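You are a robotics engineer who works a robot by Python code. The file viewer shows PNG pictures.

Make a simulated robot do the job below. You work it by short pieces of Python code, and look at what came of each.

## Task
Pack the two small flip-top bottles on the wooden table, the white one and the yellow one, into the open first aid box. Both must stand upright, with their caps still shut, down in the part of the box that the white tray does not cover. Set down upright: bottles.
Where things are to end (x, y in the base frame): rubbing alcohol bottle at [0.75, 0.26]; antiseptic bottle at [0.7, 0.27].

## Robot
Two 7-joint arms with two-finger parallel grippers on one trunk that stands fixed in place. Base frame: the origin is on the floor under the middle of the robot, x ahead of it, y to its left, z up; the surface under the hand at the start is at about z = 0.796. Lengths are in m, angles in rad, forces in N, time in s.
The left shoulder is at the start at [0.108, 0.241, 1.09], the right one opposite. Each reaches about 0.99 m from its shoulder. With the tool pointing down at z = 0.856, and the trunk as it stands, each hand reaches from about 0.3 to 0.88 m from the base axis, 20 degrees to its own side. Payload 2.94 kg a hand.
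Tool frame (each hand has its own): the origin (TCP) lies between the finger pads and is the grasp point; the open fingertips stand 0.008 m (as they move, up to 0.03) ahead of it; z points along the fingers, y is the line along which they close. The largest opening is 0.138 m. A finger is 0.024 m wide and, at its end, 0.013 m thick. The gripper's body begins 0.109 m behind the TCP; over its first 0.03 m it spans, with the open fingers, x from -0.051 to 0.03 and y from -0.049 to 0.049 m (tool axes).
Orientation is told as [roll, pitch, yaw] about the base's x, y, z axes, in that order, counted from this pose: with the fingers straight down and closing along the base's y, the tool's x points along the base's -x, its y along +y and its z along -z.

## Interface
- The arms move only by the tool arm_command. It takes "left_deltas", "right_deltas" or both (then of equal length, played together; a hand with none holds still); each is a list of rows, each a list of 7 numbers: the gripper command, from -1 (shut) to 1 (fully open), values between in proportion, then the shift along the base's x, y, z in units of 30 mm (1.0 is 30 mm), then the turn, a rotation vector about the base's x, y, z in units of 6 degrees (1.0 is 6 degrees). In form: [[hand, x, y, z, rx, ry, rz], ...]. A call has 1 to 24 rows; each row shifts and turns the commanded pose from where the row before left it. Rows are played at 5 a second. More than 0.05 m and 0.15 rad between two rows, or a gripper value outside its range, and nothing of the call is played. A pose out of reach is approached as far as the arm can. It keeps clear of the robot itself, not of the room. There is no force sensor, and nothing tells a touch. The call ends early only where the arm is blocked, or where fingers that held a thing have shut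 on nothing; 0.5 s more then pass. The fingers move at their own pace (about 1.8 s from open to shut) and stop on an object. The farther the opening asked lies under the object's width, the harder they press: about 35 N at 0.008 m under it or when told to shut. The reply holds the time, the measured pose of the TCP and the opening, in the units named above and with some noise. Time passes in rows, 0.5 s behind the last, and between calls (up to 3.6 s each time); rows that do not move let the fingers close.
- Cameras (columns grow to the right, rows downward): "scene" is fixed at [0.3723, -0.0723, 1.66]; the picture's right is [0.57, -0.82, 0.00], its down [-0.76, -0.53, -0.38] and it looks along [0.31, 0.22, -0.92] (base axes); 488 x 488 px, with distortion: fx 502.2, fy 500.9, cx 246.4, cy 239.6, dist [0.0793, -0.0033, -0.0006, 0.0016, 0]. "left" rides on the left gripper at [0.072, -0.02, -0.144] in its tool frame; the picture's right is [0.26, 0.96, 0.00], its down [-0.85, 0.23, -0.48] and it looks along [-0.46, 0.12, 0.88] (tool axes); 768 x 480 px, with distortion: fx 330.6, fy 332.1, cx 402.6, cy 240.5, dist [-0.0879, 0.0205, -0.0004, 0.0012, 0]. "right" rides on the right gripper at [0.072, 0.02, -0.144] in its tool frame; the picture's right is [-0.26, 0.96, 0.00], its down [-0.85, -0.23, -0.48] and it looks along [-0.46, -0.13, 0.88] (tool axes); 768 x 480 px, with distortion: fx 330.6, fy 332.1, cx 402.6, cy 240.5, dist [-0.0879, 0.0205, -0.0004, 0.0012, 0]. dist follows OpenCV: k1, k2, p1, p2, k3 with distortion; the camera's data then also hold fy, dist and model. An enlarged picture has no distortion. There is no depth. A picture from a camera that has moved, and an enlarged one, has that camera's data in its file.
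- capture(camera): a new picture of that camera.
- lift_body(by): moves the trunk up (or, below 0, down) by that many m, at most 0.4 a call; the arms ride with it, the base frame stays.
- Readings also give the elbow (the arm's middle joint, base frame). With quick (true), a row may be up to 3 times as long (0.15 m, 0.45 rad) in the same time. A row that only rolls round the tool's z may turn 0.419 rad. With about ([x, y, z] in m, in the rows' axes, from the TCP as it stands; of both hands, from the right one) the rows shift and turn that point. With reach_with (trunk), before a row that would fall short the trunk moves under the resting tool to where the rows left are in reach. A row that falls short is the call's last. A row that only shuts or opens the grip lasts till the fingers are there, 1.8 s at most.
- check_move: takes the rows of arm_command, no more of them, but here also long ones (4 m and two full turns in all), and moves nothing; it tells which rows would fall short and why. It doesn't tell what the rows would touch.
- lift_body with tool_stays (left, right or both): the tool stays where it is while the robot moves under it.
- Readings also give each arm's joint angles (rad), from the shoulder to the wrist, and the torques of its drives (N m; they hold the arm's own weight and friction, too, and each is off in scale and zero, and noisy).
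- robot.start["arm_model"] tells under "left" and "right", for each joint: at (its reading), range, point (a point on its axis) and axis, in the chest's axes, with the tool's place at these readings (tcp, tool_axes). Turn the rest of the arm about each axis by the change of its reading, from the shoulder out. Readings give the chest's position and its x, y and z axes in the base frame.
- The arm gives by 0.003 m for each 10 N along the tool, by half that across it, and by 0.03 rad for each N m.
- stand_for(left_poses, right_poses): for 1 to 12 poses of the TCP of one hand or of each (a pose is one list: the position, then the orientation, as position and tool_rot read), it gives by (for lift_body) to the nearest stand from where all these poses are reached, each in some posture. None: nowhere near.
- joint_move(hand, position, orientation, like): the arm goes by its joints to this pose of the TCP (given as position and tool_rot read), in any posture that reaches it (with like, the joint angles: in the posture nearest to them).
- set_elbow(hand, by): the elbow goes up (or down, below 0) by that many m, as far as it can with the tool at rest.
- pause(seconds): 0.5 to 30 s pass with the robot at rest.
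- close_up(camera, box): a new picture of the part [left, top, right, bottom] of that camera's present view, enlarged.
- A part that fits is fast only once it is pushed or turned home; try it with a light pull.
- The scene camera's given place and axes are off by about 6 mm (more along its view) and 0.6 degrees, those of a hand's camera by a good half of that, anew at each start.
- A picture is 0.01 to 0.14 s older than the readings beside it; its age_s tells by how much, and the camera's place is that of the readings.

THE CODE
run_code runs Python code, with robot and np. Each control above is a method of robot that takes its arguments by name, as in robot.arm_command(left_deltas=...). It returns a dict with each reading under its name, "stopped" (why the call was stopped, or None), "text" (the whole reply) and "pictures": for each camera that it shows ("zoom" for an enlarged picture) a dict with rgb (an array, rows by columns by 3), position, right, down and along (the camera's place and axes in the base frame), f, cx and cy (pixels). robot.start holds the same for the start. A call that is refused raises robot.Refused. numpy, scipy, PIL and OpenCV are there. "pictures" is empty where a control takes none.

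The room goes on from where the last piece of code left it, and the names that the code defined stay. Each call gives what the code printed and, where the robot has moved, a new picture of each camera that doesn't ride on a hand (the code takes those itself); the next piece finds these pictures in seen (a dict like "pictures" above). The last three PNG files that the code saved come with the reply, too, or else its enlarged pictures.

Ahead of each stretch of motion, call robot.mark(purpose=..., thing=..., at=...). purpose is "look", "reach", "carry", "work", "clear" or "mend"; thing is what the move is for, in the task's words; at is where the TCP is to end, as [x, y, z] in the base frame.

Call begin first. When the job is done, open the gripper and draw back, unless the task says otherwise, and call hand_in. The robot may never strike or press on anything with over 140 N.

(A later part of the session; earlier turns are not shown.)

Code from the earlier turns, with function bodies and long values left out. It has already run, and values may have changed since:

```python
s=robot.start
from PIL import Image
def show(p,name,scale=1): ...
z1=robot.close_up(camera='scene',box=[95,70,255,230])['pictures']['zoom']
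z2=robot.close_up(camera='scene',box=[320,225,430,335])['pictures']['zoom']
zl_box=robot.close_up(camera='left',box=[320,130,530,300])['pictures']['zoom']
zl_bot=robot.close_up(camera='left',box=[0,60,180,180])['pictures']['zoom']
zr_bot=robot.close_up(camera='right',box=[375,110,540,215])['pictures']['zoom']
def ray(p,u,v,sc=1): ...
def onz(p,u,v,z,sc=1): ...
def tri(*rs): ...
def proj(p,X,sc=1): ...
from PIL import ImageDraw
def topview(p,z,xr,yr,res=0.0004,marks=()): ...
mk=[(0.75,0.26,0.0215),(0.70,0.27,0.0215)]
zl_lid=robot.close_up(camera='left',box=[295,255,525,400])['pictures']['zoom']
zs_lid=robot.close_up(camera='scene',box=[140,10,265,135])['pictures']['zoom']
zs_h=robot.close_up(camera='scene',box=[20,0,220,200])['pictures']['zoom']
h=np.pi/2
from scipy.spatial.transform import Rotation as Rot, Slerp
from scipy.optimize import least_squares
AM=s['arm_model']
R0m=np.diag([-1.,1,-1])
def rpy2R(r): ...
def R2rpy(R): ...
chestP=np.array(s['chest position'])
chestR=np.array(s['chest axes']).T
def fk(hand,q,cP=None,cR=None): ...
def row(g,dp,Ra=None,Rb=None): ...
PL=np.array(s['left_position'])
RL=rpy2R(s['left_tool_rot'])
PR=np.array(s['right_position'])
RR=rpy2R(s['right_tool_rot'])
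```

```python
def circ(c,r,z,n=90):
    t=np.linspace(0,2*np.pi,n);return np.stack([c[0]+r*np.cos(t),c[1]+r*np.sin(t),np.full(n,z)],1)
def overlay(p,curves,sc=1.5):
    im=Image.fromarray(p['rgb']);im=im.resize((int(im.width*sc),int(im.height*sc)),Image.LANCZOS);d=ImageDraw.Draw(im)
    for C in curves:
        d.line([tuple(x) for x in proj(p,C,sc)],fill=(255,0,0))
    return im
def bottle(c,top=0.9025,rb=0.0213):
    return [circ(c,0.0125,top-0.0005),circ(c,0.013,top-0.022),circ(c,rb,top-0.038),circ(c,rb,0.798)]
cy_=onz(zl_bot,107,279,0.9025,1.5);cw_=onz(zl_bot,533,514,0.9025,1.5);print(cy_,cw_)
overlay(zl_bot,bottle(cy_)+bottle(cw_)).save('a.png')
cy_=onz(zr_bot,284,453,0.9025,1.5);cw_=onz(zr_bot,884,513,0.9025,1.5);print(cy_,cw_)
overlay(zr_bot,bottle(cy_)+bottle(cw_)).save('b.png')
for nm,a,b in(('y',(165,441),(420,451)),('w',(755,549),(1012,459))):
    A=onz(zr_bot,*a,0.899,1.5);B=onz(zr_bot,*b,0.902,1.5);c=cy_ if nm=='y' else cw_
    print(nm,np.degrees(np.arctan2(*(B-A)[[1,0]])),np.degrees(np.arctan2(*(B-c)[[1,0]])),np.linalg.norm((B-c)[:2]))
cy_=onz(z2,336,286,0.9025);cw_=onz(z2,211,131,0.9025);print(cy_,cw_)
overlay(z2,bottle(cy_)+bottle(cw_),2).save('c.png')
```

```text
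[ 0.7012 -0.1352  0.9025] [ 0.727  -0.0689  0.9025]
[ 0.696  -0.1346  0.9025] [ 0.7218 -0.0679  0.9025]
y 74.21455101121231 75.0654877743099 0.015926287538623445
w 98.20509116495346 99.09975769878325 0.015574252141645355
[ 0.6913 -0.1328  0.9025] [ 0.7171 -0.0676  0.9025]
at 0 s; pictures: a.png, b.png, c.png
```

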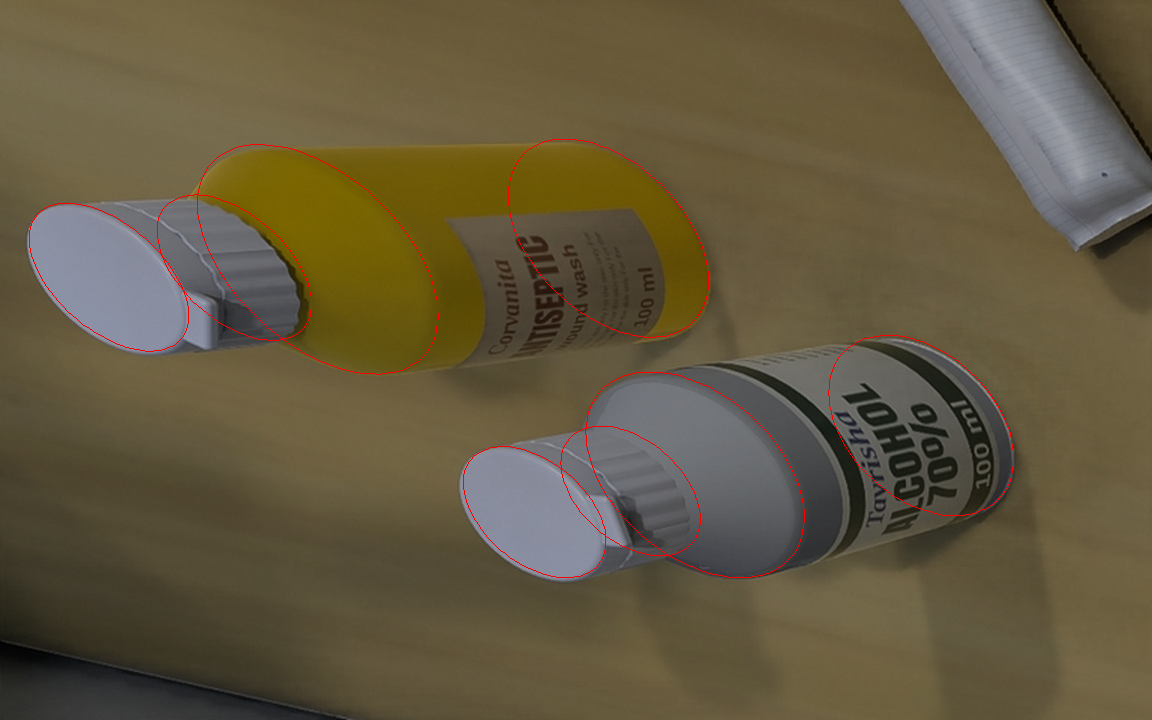

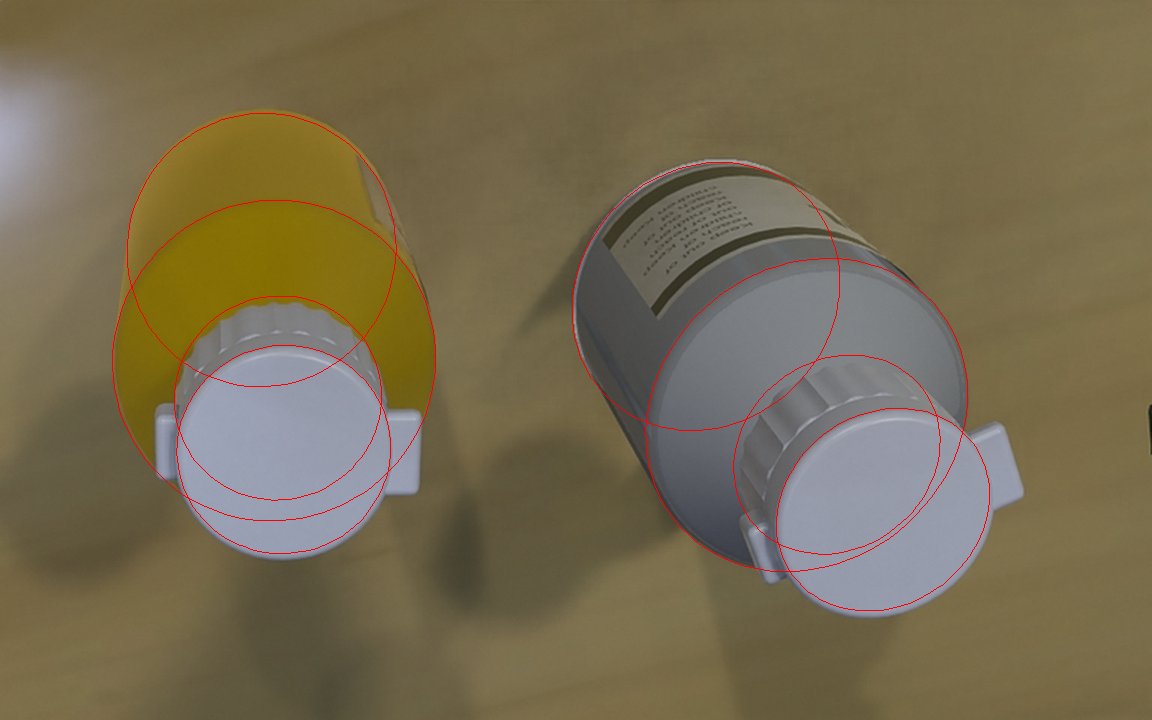

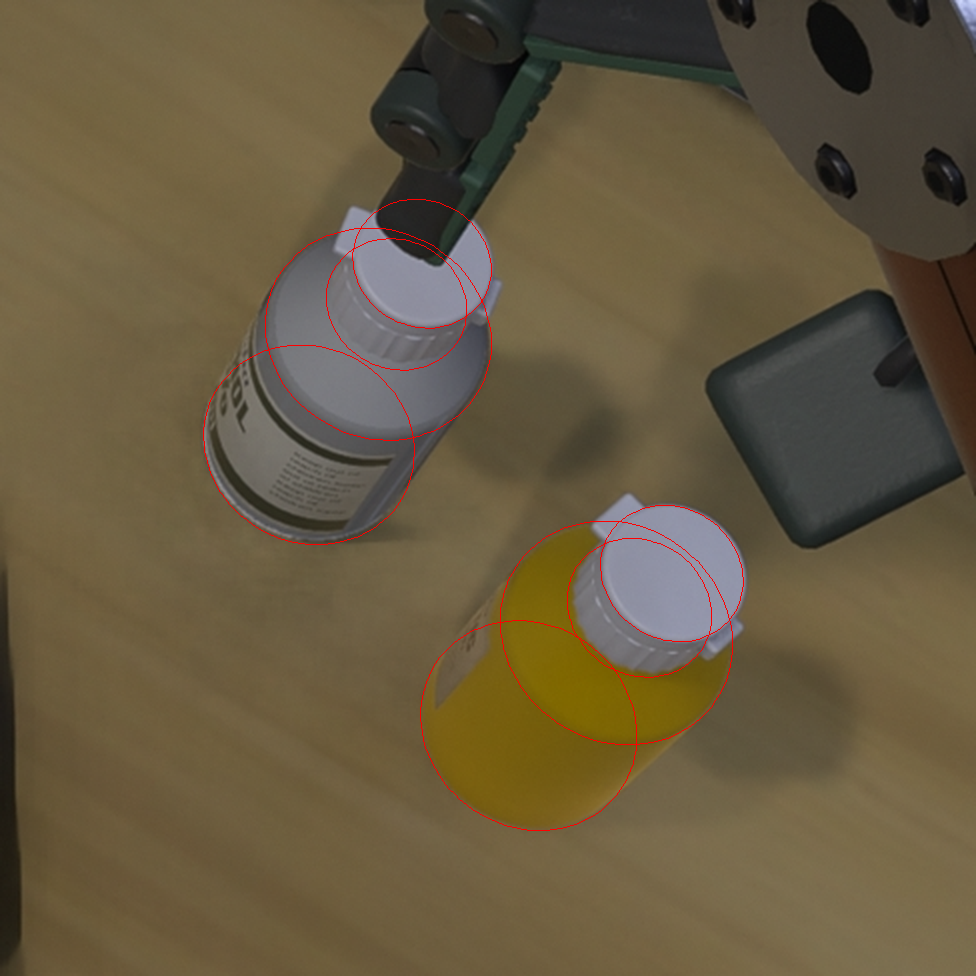

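```python
LEAN=np.radians(-23)
def Rt(yaw,lean=LEAN): return rpy2R([0,lean,np.radians(yaw)])
def gcmd(w): return 2*w/0.138-1
Wp=np.array([0.723,-0.068]);Yp=np.array([0.697,-0.1345])
def tcp_for(c,z,R,off=0.021): return np.array([c[0],c[1],z])-off*R[:,2]
seq=[(tcp_for(Wp,0.95,Rt(-81)),Rt(-81)),(tcp_for(Wp,0.8915,Rt(-81)),Rt(-81)),(tcp_for(Wp,0.99,Rt(-81)),Rt(-81)),
(tcp_for([.75,.265],1.0,Rt(0)),Rt(0)),(tcp_for([.75,.265],0.893,Rt(0)),Rt(0)),(tcp_for([.74,.265],0.96,Rt(0)),Rt(0)),
(tcp_for(Yp,0.95,Rt(-100)),Rt(-100)),(tcp_for(Yp,0.8915,Rt(-100)),Rt(-100)),(tcp_for(Yp,0.99,Rt(-100)),Rt(-100)),
(tcp_for([.70,.27],1.0,Rt(0)),Rt(0)),(tcp_for([.70,.27],0.893,Rt(0)),Rt(0))]
rows=[];P,R=PL,RL
for Pn,Rn in seq: rows.append(row(0,Pn-P,R,Rn));P,R=Pn,Rn
PR1=np.array([0.64,-0.34,1.008])
rr=[row(1,PR1-PR)]+[row(1,[0,0,0])]*(len(rows)-1)
print(robot.check_move(left_deltas=rows,right_deltas=rr)['text'])
# fingertip geometry in the start picture
zf1=robot.close_up(camera='left',box=[170,160,290,310])['pictures']['zoom'];zf2=robot.close_up(camera='left',box=[510,230,660,400])['pictures']['zoom']
show(zf1,'a.png',1.5);show(zf2,'b.png',1.5)
```

```text
every row is in reach
at 0 s; pictures: scene, a.png, b.png
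```

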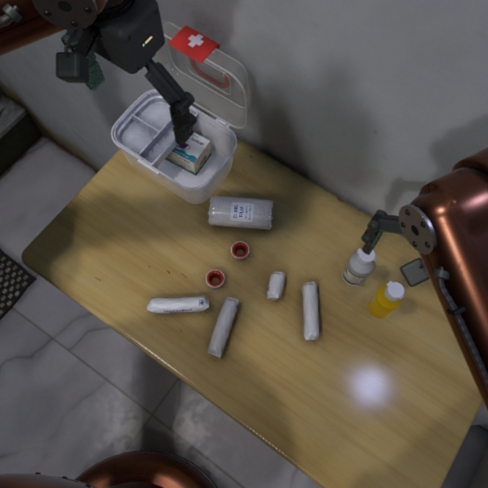

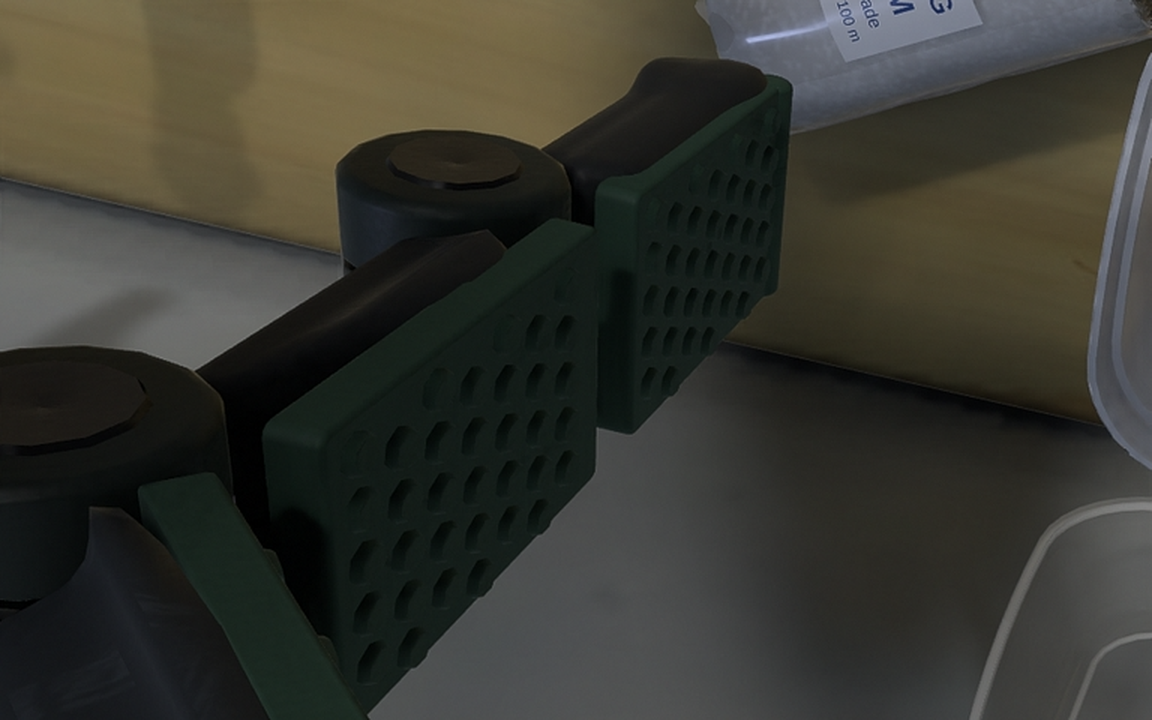

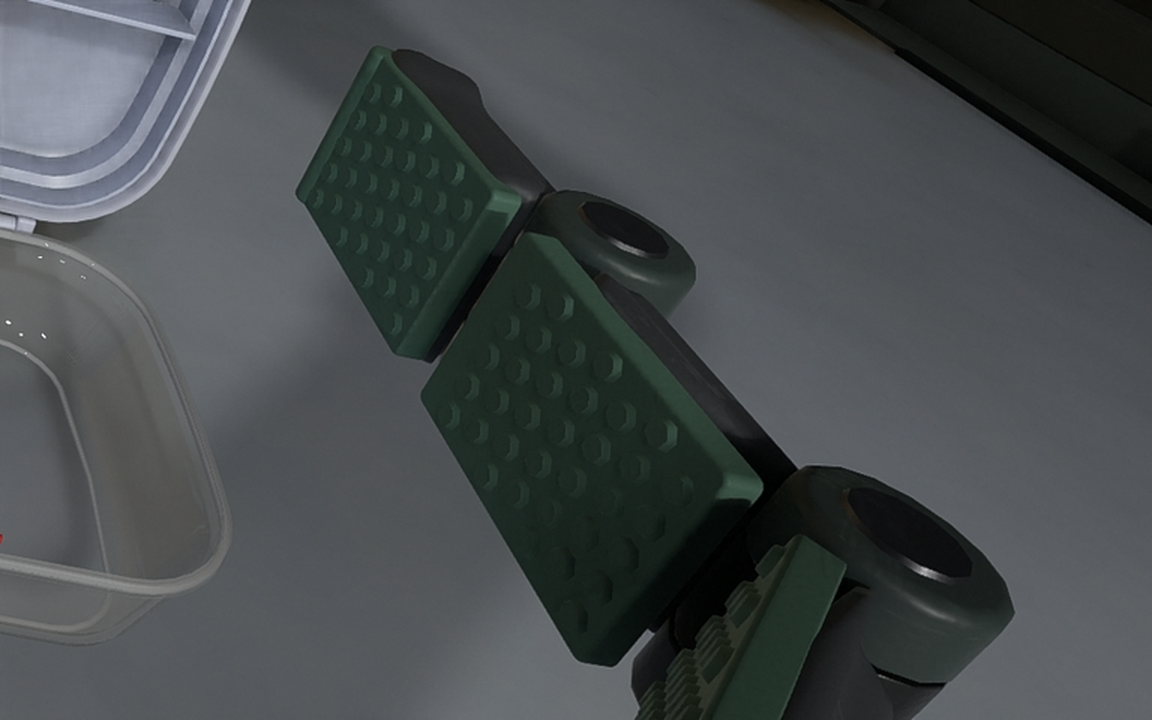

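```python
def ontool(p,u,v,P,R,axis,val,sc=1.5):
    o,d=ray(p,u,v,sc);o=R.T@(o-P);d=R.T@d
    return o+d*(val-o[axis])/d[axis]
for uv in((792,80),(778,292),(640,192),(635,432)): print(ontool(zf1,*uv,PL,RL,1,-0.0695))
for uv in((373,46),(296,196),(493,192),(395,353)): print(ontool(zf2,*uv,PL,RL,1,0.0695))
def ease(t):
    t=np.clip(t,0,1);return t-np.sin(2*np.pi*t)/(2*np.pi)*0.75
def mkrows(P0,R0_,Ps,Rs,gs):
    rows=[];P,R=P0,R0_
    for Pn,Rn,g in zip(Ps,Rs,gs): rows.append(row(g,Pn-P,R,Rn));P,R=Pn,Rn
    a=np.array(rows);print('n',len(rows),'max step',np.linalg.norm(a[:,1:4],axis=1).max()*.03,'max turn',np.linalg.norm(a[:,4:],axis=1).max()*np.radians(6))
    return [[float(x) for x in r] for r in rows]
def rep(r):
    print('stopped',r['stopped'])
    for k in('t','left_position','left_tool_rot','left_gripper_width','left_joint angles','left_joint torques','left_elbow','right_position','chest position'): print(k,r.get(k))
n=20
ts=np.arange(1,n+1)/n
Pg=tcp_for(Wp,0.94,Rt(-81))
Ps=[PL+(Pg-PL)*np.array([ease(t)**1.3,ease(t),ease(t)**2]) for t in ts]
Rs=[Rt(-81*ease(t),LEAN*ease(t)) for t in ts]
gs=[gcmd(0.138+(0.05-0.138)*min(1,t*1.4)) for t in ts]
lrows=mkrows(PL,RL,Ps,Rs,gs)
rrows=mkrows(PR,RR,[PR+(PR1-PR)*ease(t/0.65) for t in ts],[RR]*n,[1]*n)
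c=robot.check_move(left_deltas=lrows,right_deltas=rrows)['text'];print(c)
if c.startswith('every'):
    robot.mark(purpose='reach',thing='white rubbing alcohol bottle',at=[float(x) for x in Pg])
    r=robot.arm_command(left_deltas=lrows,right_deltas=rrows);rep(r);print(Pg)
    cP,cR=Pg,Rt(-81)
    c1=robot.capture(camera='left');L1=c1['pictures']['left'];show(L1,'a.png',1.5)
```

```text
[ 0.007  -0.0695  0.0156]
[-0.0195 -0.0695  0.0167]
[ 0.0088 -0.0695 -0.0219]
[-0.0162 -0.0695 -0.0213]
[0.0129 0.0695 0.0014]
[-0.0102  0.0695  0.0007]
[ 0.0135  0.0695 -0.0313]
[-0.0088  0.0695 -0.0315]
n 20 max step 0.03375757059460623 max turn 0.12768234331862297
n 20 max step 0.027189971737244224 max turn 0.0
every row is in reach
stopped None
t 4.7
left_position [0.7217, -0.06, 0.9596]
left_tool_rot [-0.003, -0.404, -1.411]
left_gripper_width 0.05
left_joint angles [1.759, 0.628, -1.1, 1.377, 1.744, -1.391, -0.278]
left_joint torques [27.14, 9.49, 10.67, -1.2, -1.21, 0.73, 0.0]
left_elbow [0.4755, 0.3078, 1.1313]
right_position [0.641, -0.3397, 1.0087]
chest position [0.0621, -0.0008, 1.0717]
[ 0.7217 -0.0599  0.9593]
at 5 s; pictures: scene, a.png
```

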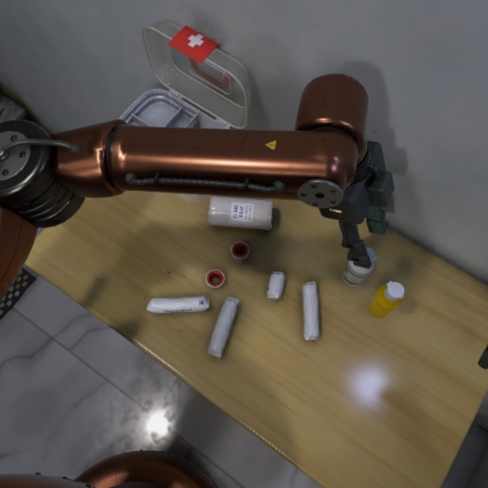

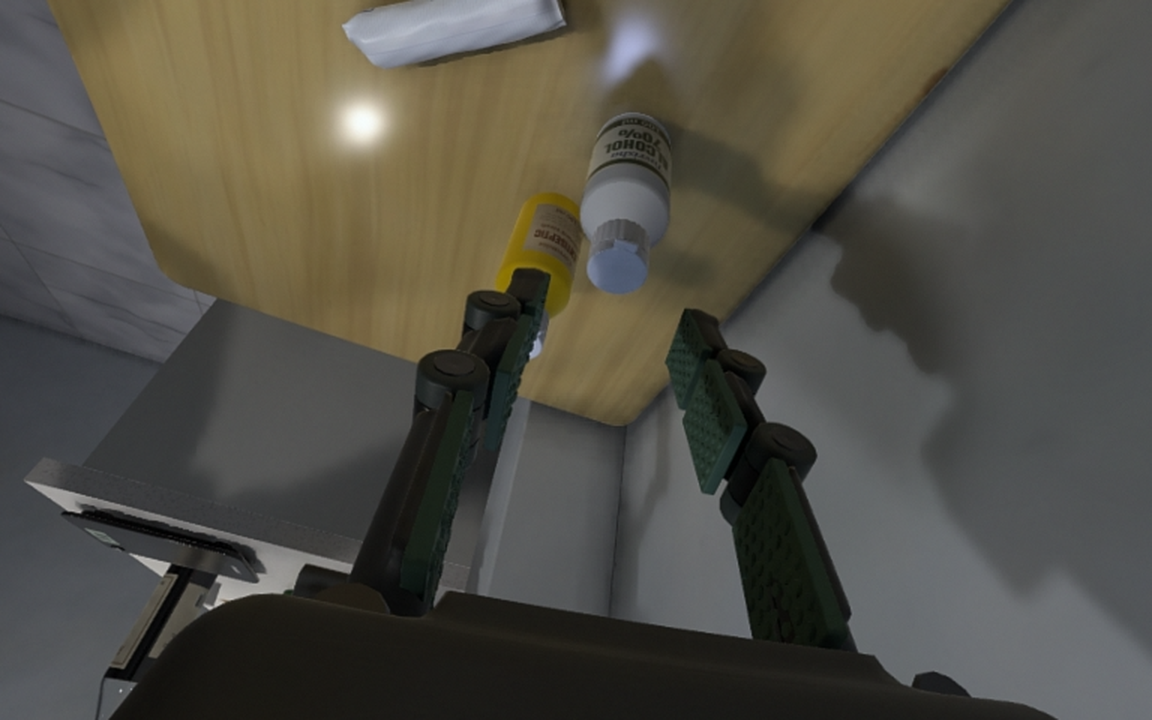

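```python
P1=np.array(c1['left_position']) if 'left_position' in c1 else np.array(r['left_position'])
print(c1['text'])
za=robot.close_up(camera='left',box=[310,65,500,215])['pictures']['zoom']
zb=robot.close_up(camera='left',box=[290,165,520,335])['pictures']['zoom']
zc=robot.close_up(camera='scene',box=[315,195,415,295])['pictures']['zoom']
print({k:v for k,v in za.items() if k!='rgb'});print({k:v for k,v in zb.items() if k!='rgb'})
show(za,'a.png',1.5);show(zb,'b.png',1.5);show(zc,'c.png',2)
```

```text
taken
{'position': array([0.6854, 0.0585, 1.0625]), 'right': array([ 0.9145,  0.3912, -0.1037]), 'down': array([ 0.3227, -0.5502,  0.7702]), 'along': array([ 0.2443, -0.7377, -0.6293]), 'f': 1025.0, 'cx': 376.9, 'cy': 558.5, 'age_s': 0.02}
{'position': array([0.6854, 0.0585, 1.0625]), 'right': array([ 0.9145,  0.3912, -0.1037]), 'down': array([ 0.3227, -0.5502,  0.7702]), 'along': array([ 0.2443, -0.7377, -0.6293]), 'f': 922.1, 'cx': 377.5, 'cy': 212.6, 'age_s': 0.02}
at 5 s; pictures: a.png, b.png, c.png
```

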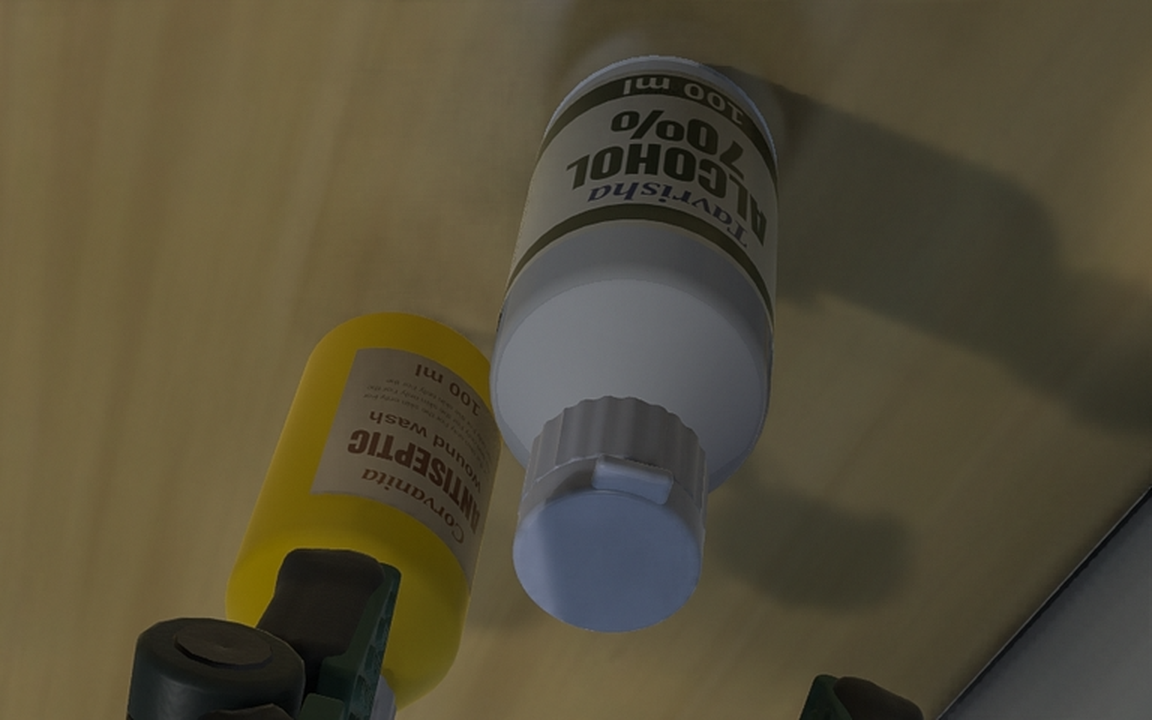

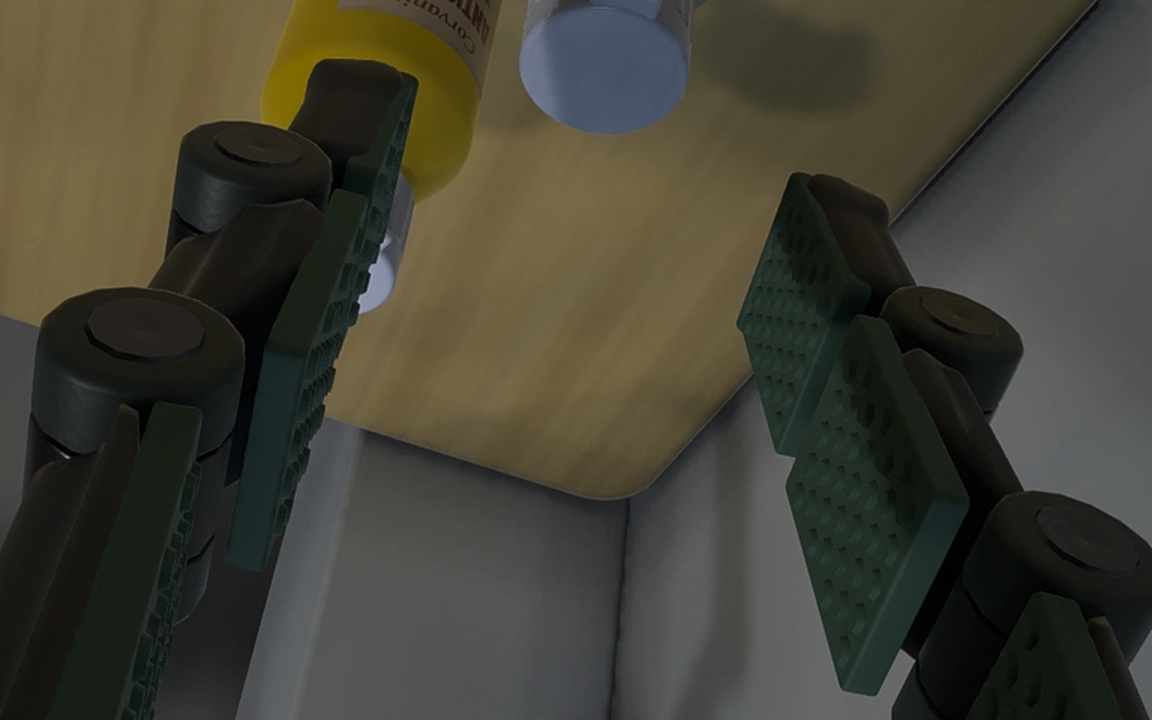

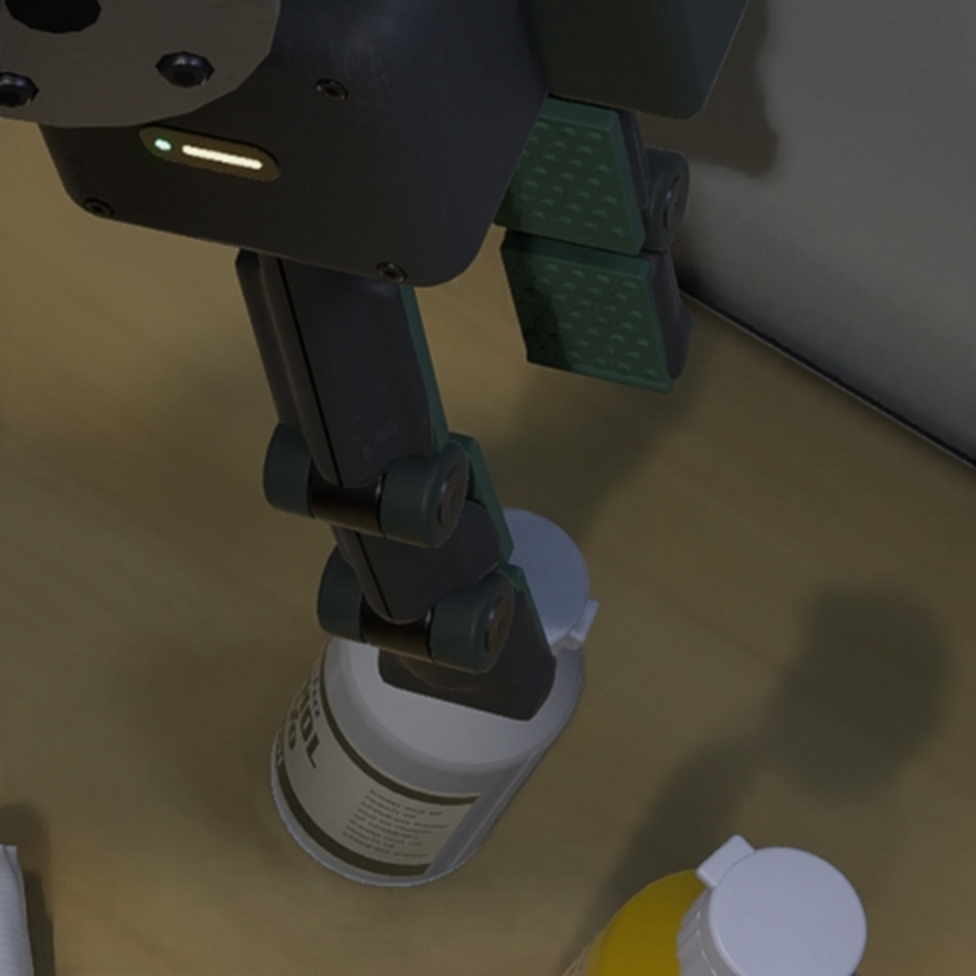

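```python
P1=np.array(r['left_position']);R1=rpy2R(r['left_tool_rot'])
def corr(p,e):
    M=np.stack([p['right'],p['down'],p['along']],1)
    M2=M@Rot.from_rotvec(e[3:]).as_matrix()
    q=dict(p);q['position']=np.array(p['position'])+M@e[:3];q['right'],q['down'],q['along']=M2.T
    return q
obs={ # name: [(cam,pic,u,v,sc)]
'y':[('l',zl_bot,107,280,1.5),('r',zr_bot,284,455,1.5),('s',z2,336,286,1)],
'w':[('l',zl_bot,533,515,1.5),('r',zr_bot,884,515,1.5),('s',z2,211,131,1),('l',za,608,560,1.5)],
'latch1':[('l',zl_box,568,140,1.5),('s',z1,193,318,1)],
'latch2':[('l',zl_box,733,185,1.5),('s',z1,128,276,1)],
'ctf':[('l',zl_box,404,461,1.5),('s',z1,350,212,1)],
'ctn':[('l',zl_box,428,306,1.5),('s',z1,301,281,1)],
'cbn':[('l',zl_box,436,254,1.5),('s',z1,307,320,1)],
'td':[('l',zl_box,880,462,1.5),('s',z1,112,135,1)],
'red1':[('l',zl_lid,435,462,1.5),('s',zs_lid,480,411,2)],
'red2':[('l',zl_lid,768,524,1.5),('s',zs_lid,224,264,2)],
}
# tool-fixed marks: (cam,pic,u,v,sc,P,R,fn(params))
tobs=[]
def T(cam,pic,uv,sc,P,R,fn): tobs.append((cam,pic,uv,sc,P,R,fn))
# params: 0 halfwidth,1 tip z open,2 pad len,3 tip z 50,4 face offset,5-7 joint1,8-10 joint2
T('l',zf1,(792,78),1.5,PL,RL,lambda f:[f[0],-.069-f[4],f[1]]);T('l',zf1,(778,292),1.5,PL,RL,lambda f:[-f[0],-.069-f[4],f[1]])
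T('l',zf1,(642,188),1.5,PL,RL,lambda f:[f[0],-.069-f[4],f[1]-f[2]]);T('l',zf1,(635,433),1.5,PL,RL,lambda f:[-f[0],-.069-f[4],f[1]-f[2]])
T('l',zf2,(373,45),1.5,PL,RL,lambda f:[f[0],.069+f[4],f[1]]);T('l',zf2,(295,196),1.5,PL,RL,lambda f:[-f[0],.069+f[4],f[1]])
T('l',zf2,(494,194),1.5,PL,RL,lambda f:[f[0],.069+f[4],f[1]-f[2]]);T('l',zf2,(395,354),1.5,PL,RL,lambda f:[-f[0],.069+f[4],f[1]-f[2]])
T('l',zb,(419,77),1.5,P1,R1,lambda f:[f[0],-.025-f[4],f[3]]);T('l',zb,(792,172),1.5,P1,R1,lambda f:[f[0],.025+f[4],f[3]]);T('l',zb,(737,323),1.5,P1,R1,lambda f:[-f[0],.025+f[4],f[3]])
T('l',zb,(775,453),1.5,P1,R1,lambda f:[-f[0],.025+f[4],f[3]-f[2]])
T('s',zc,(527,361),2,P1,R1,lambda f:[f[0],.025+f[4],f[3]]);T('s',zc,(668,392),2,P1,R1,lambda f:[-f[0],.025+f[4],f[3]])
T('l',zb,(257,147),1.5,P1,R1,lambda f:[f[5],-.025-f[6],f[3]-f[7]]);T('l',zb,(959,313),1.5,P1,R1,lambda f:[f[5],.025+f[6],f[3]-f[7]])
T('l',zf1,(454,161),1.5,PL,RL,lambda f:[f[5],-.069-f[6],f[1]-f[7]]);T('l',zf2,(624,226),1.5,PL,RL,lambda f:[f[5],.069+f[6],f[1]-f[7]])
T('l',zb,(145,326),1.5,P1,R1,lambda f:[f[8],-.025-f[9],f[3]-f[10]]);T('l',zb,(1089,537),1.5,P1,R1,lambda f:[f[8],.025+f[9],f[3]-f[10]])
T('l',zf1,(44,401),1.5,PL,RL,lambda f:[f[8],-.069-f[9],f[1]-f[10]]);T('l',zf2,(909,529),1.5,PL,RL,lambda f:[f[8],.069+f[9],f[1]-f[10]])
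f0=np.array([.012,.008,.034,.027,.0005,.014,.012,.03,.014,.012,.06])
def BA():
    names=list(obs)
    X0=np.concatenate([np.zeros(18),f0]+[tri(*[ray(p,u,v,sc) for c,p,u,v,sc in obs[k]])[0] for k in names])
    def res(x):
        E={'l':x[:6],'r':x[6:12],'s':x[12:18]};f=x[18:29];pts=x[29:].reshape(-1,3);o_=[]
        for k,X in zip(names,pts):
            for c,p,u,v,sc in obs[k]:
                o,d=ray(corr(p,E[c]),u,v,sc);w=X-o;o_+=list(np.cross(w/np.linalg.norm(w),d)/(0.001 if c=='s' else 0.002))
        for c,p,uv,sc,P,R,fn in tobs:
            o,d=ray(corr(p,E[c]),*uv,sc);w=P+R@np.array(fn(f))-o;o_+=list(np.cross(w/np.linalg.norm(w),d)/(0.001 if c=='s' else 0.004))
        o_+=list(x[:3]/.0025)+list(x[3:6]/.005)+list(x[6:9]/.0025)+list(x[9:12]/.005)+list(x[12:15]/[.005,.005,.008])+list(x[15:18]/.008)
        o_+=[(f[0]-.012)/.0005,(f[1]-.008)/.0005,(f[4]-.0005)/.0005]
        return np.array(o_)
    so=least_squares(res,X0,x_scale=0.001);x=so.x
    sd=np.sqrt(np.diag(np.linalg.inv(so.jac.T@so.jac)))
    print('cost',so.cost,len(so.fun));print('l',x[:6],sd[:6]);print('r',x[6:12]);print('s',x[12:18]);print('f',x[18:29])
    for k,X,d in zip(names,x[29:].reshape(-1,3),sd[29:].reshape(-1,3)): print(k,X,d)
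    return x
x=BA();EL=x[:6];ES=x[12:18]
W3=x[32:35]
overlay(corr(za,EL),bottle(W3,W3[2])+bottle(x[29:32],W3[2])).save('a.png')
topview(corr(zl_box,EL),0.799,(0.62,0.86),(0.18,0.47),0.0003,mk).save('b.png')
```

```text
cost 40.243723624016404 156
l [-0.0042 -0.002  -0.0002  0.0006  0.0031  0.0023] [0.0005 0.0007 0.001  0.0032 0.0029 0.0015]
r [-0.0036  0.0025  0.0019 -0.0029 -0.0044  0.0001]
s [ 0.0033 -0.0009 -0.0053  0.0004  0.0049 -0.0033]
f [0.012  0.0079 0.0333 0.0317 0.0015 0.0136 0.0144 0.0375 0.0138 0.0154
 0.0776]
y [ 0.7    -0.1403  0.8983] [0.001  0.0011 0.0025]
w [ 0.7258 -0.0732  0.8994] [0.0006 0.0009 0.0014]
latch1 [0.6557 0.3079 0.8742] [0.0015 0.0014 0.0045]
latch2 [0.6553 0.3561 0.8762] [0.0018 0.0022 0.0057]
ctf [0.7829 0.2904 0.8421] [0.0026 0.0015 0.0048]
ctn [0.725  0.2845 0.8443] [0.002  0.0013 0.0046]
cbn [0.7255 0.2859 0.7936] [0.0022 0.0015 0.0053]
td [0.732  0.436  0.8643] [0.0051 0.0061 0.0116]
red1 [0.7913 0.2979 1.0382] [0.0027 0.001  0.0028]
red2 [0.7923 0.3643 1.0369] [0.0037 0.0021 0.0037]
at 5 s; pictures: a.png, b.png
```

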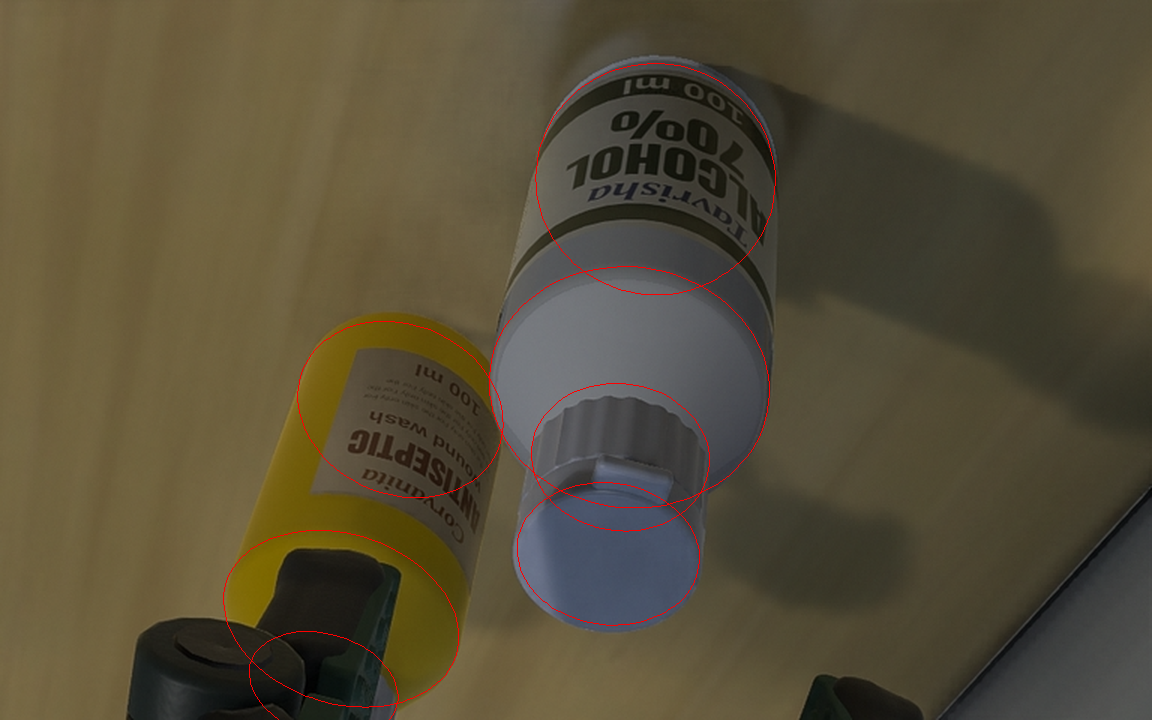

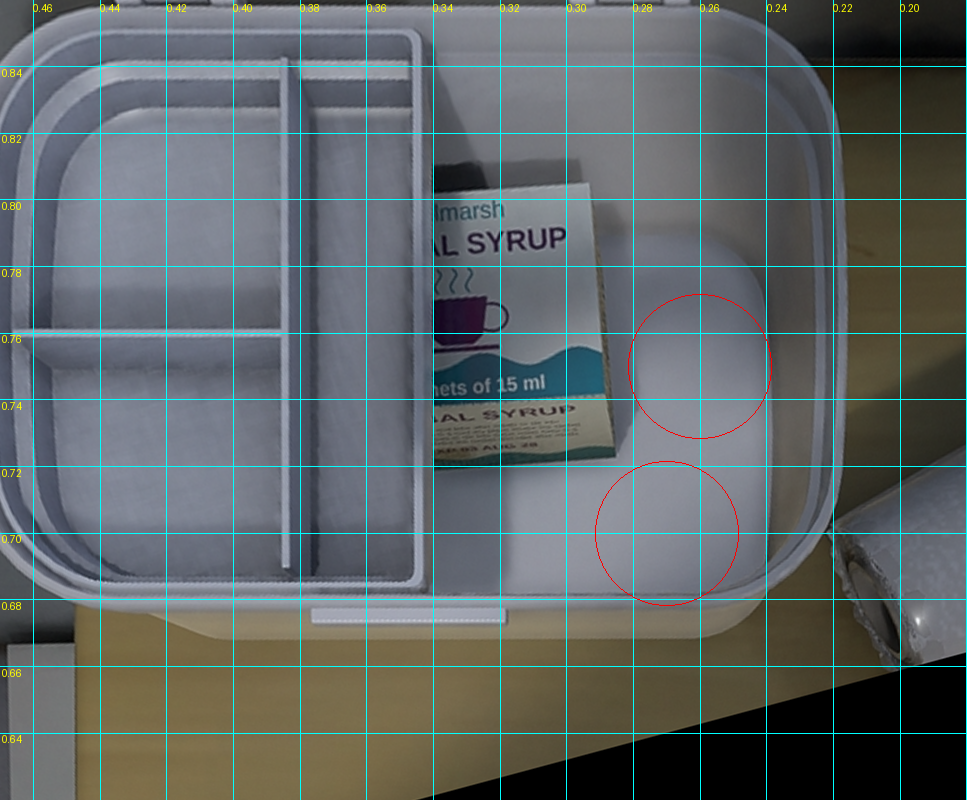

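```python
def BA2(extra=lambda D:[],verbose=True):
    names=list(obs)
    keys=sorted({tuple(np.round(p['position'],3)) for k in obs for c,p,*_ in obs[k] if c=='l'})
    nk=len(keys)
    X0=np.concatenate([np.zeros(18),f0,np.zeros(6*nk)]+[tri(*[ray(p,u,v,sc) for c,p,u,v,sc in obs[k]])[0] for k in names])
    def cam(x,c,p):
        E={'l':x[:6],'r':x[6:12],'s':x[12:18]}[c]
        if c=='l':
            i=keys.index(tuple(np.round(p['position'],3)));E=E+x[29+6*i:35+6*i]
        return corr(p,E)
    def res(x):
        f=x[18:29];pts=x[29+6*nk:].reshape(-1,3);o_=[];D=dict(zip(names,pts))
        for k,X in D.items():
            for c,p,u,v,sc in obs[k]:
                o,d=ray(cam(x,c,p),u,v,sc);w=X-o;o_+=list(np.cross(w/np.linalg.norm(w),d)/(0.001 if c=='s' else 0.0015))
        for c,p,uv,sc,P,R,fn in tobs:
            o,d=ray(corr(p,x[:6] if c=='l' else x[12:18]),*uv,sc);w=P+R@np.array(fn(f))-o;o_+=list(np.cross(w/np.linalg.norm(w),d)/(0.0015 if c=='s' else 0.006))
        o_+=list(x[:3]/.0025)+list(x[3:6]/.005)+list(x[6:9]/.0025)+list(x[9:12]/.005)+list(x[12:15]/[.005,.005,.008])+list(x[15:18]/.008)
        o_+=list((x[29:29+6*nk].reshape(-1,6)/[.0006,.0006,.0006,.0015,.0015,.0015]).ravel())
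        o_+=[(f[0]-.012)/.0005,(f[1]-.008)/.0005,(f[4]-.0005)/.0005,(f[3]-.0285)/.001,(D['w'][2]-.9028)/.001,(D['y'][2]-D['w'][2])/.0005,(D['cbn'][2]-.799)/.0015]+extra(D)
        return np.array(o_)
    so=least_squares(res,X0,x_scale=0.001);x=so.x
    sd=np.sqrt(np.diag(np.linalg.inv(so.jac.T@so.jac)))
    print('cost',so.cost,len(so.fun));print('l',x[:6],sd[:6]);print('r',x[6:12]);print('s',x[12:18]);print('f',x[18:29]);print(x[29:29+6*nk].reshape(-1,6))
    D=dict(zip(names,x[29+6*nk:].reshape(-1,3)))
    for k,d in zip(names,sd[29+6*nk:].reshape(-1,3)): print(k,D[k],d)
    return x,D,(lambda c,p:cam(x,c,p)),so
x,D,CAM,so=BA2();EL=x[:6];ES=x[12:18]
print(np.round(so.fun,1))
overlay(CAM('l',za),bottle(D['w'],D['w'][2])+bottle(D['y'],D['w'][2])).save('a.png')
```

```text
cost 24.179978591869887 172
l [-0.0034 -0.0018  0.0002 -0.001  -0.0013  0.0025] [0.0006 0.0008 0.0012 0.0036 0.003  0.0021]
r [-0.0022  0.0024  0.0016 -0.0028 -0.0029  0.0007]
s [ 0.0035 -0.0014 -0.0021  0.0013  0.0047 -0.003 ]
f [0.0119 0.0075 0.0333 0.0297 0.001  0.0138 0.0137 0.0376 0.0143 0.0145
 0.0776]
[[-0.     -0.0002 -0.0001  0.0003 -0.0002  0.0005]
 [-0.0003  0.0001  0.     -0.0001 -0.0004 -0.0001]]
y [ 0.699  -0.1384  0.9024] [0.0008 0.001  0.001 ]
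w [ 0.7249 -0.0719  0.9024] [0.0007 0.0008 0.0008]
latch1 [0.656  0.3069 0.8768] [0.0015 0.0012 0.0038]
latch2 [0.6556 0.3545 0.8792] [0.0017 0.0019 0.0049]
ctf [0.7817 0.289  0.846 ] [0.0024 0.0013 0.004 ]
ctn [0.7246 0.2833 0.8479] [0.0019 0.0012 0.0038]
cbn [0.7246 0.2844 0.7989] [0.0015 0.0011 0.0014]
td [0.7303 0.4321 0.8704] [0.0043 0.0049 0.0094]
red1 [0.7912 0.2973 1.0389] [0.0026 0.0011 0.0027]
red2 [0.7924 0.3635 1.0375] [0.0035 0.002  0.0035]
[ 0.2 -0.1  0.2 -0.1 -0.  -0.   0.1  0.3  0.  -0.2 -0.2  0.1  0.3  0.1
  0.2 -0.8  0.5 -0.4  0.1 -0.1  0.2 -0.  -0.  -0.   0.   0.   0.  -0.1
 -0.2 -0.1  0.1  0.3  0.2 -0.   0.5  0.   0.2 -0.6 -0.2 -0.  -0.1 -0.
 -0.   0.2  0.1  0.1  0.   0.  -0.2  0.  -0.1 -0.   0.2  0.1  0.  -0.2
 -0.1  0.  -0.   0.  -0.1  0.1 -0.   0.1 -0.1  0.  -0.1  0.1 -0.  -0.3
 -0.4  0.  -0.1 -1.   0.3 -1.   0.3 -0.7 -0.9  0.1 -0.7 -0.9 -0.6 -0.7
 -0.6 -1.  -0.9 -0.4 -0.6 -0.7 -0.4 -0.2 -0.4  0.9 -1.2  1.2  0.7 -0.2
  0.5  0.8 -0.2  0.7  1.4 -0.4  1.6  0.6 -0.4  0.3  0.7 -0.5  0.3  0.6
 -0.5  0.5  1.  -0.2  1.  -0.9 -0.8 -0.  -0.9 -0.5 -0.9  0.9 -0.4  0.5
  0.9 -0.3  1.3 -0.7 -0.7  0.  -0.8 -0.6 -1.4 -1.3 -0.7  0.1 -0.2 -0.3
  0.5 -0.9  1.   0.7 -0.6 -0.6  0.1  0.7 -0.3 -0.3  0.2  0.6 -0.4 -0.
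 -0.3 -0.1  0.2 -0.1  0.4 -0.5  0.1  0.  -0.1 -0.2 -0.  -0.1 -1.   1.1
  1.2 -0.4 -0.1 -0.1]
at 5 s; pictures: a.png
```

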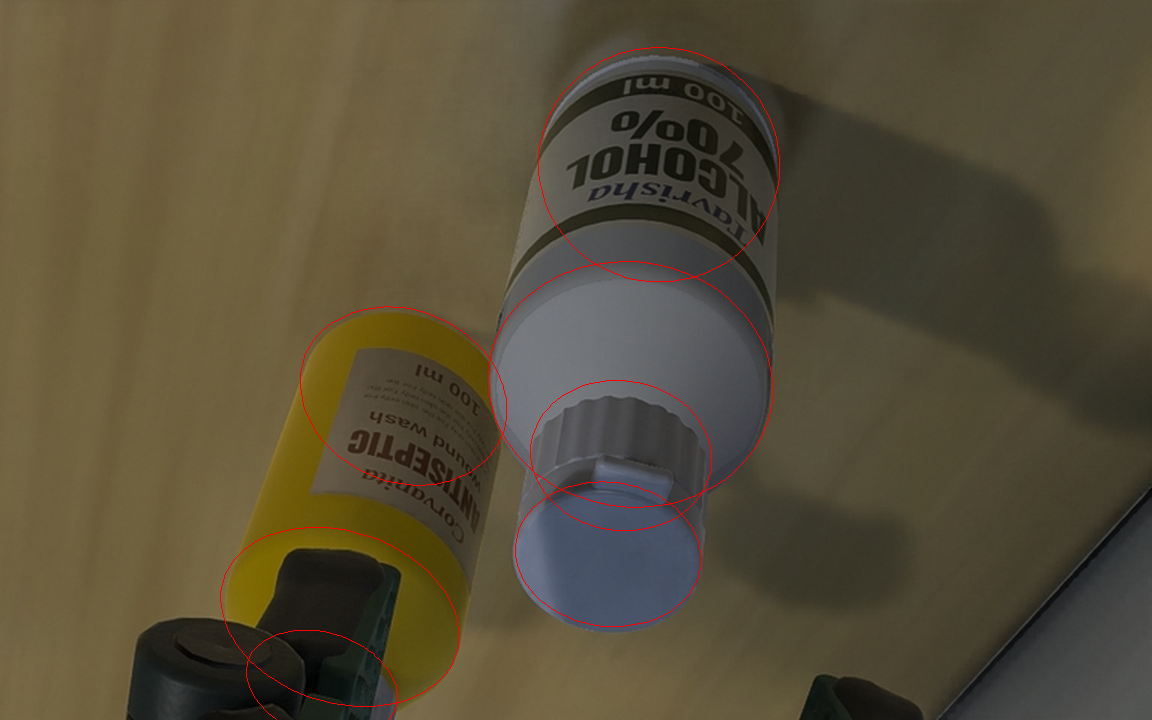

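```python
Wp=np.array([0.725,-0.0725]);Yp=np.array([0.699,-0.139]);OFF=0.0225
def go(Pg,Rg,g,n,g0=None,hold=0):
    global cP,cR,r
    sl=Slerp([0,1],Rot.from_matrix([cR,Rg]));ts=np.arange(1,n+1)/n
    gs=[gcmd(g if g0 is None else g0+(g-g0)*t) for t in ts]
    rows=mkrows(cP,cR,[cP+(Pg-cP)*ease(t) for t in ts],[sl(min(1,ease(t))).as_matrix() for t in ts],gs)
    r=robot.arm_command(left_deltas=rows);rep(r);print('goal',Pg);cP,cR=np.array(Pg),Rg
Pg=tcp_for(Wp,0.8915,cR,OFF)
robot.mark(purpose='reach',thing='white rubbing alcohol bottle',at=[float(v) for v in Pg])
go(Pg,cR,0.042,6,0.05)
zd=robot.close_up(camera='left',box=[310,65,520,260])['pictures']['zoom'];show(zd,'a.png',1.5)
ze=robot.close_up(camera='scene',box=[320,215,402,297])['pictures']['zoom'];show(ze,'b.png',2)
overlay(corr(zd,EL),bottle(Wp,0.902)).save('c.png')
```

```text
n 6 max step 0.012778496280996823 max turn 2.346921904775562e-17
stopped None
t 6.2
left_position [0.7242, -0.0641, 0.9126]
left_tool_rot [-0.004, -0.399, -1.412]
left_gripper_width 0.0432
left_joint angles [1.695, 0.607, -1.124, 1.393, 1.689, -1.335, -0.278]
left_joint torques [27.19, 9.83, 10.61, -0.58, -1.27, 0.78, -0.09]
left_elbow [0.4793, 0.3045, 1.1029]
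right_position [0.6412, -0.3398, 1.0085]
chest position [0.0623, -0.001, 1.0717]
goal [ 0.7236 -0.0638  0.9122]
at 6 s; pictures: scene, a.png, b.png, c.png
```

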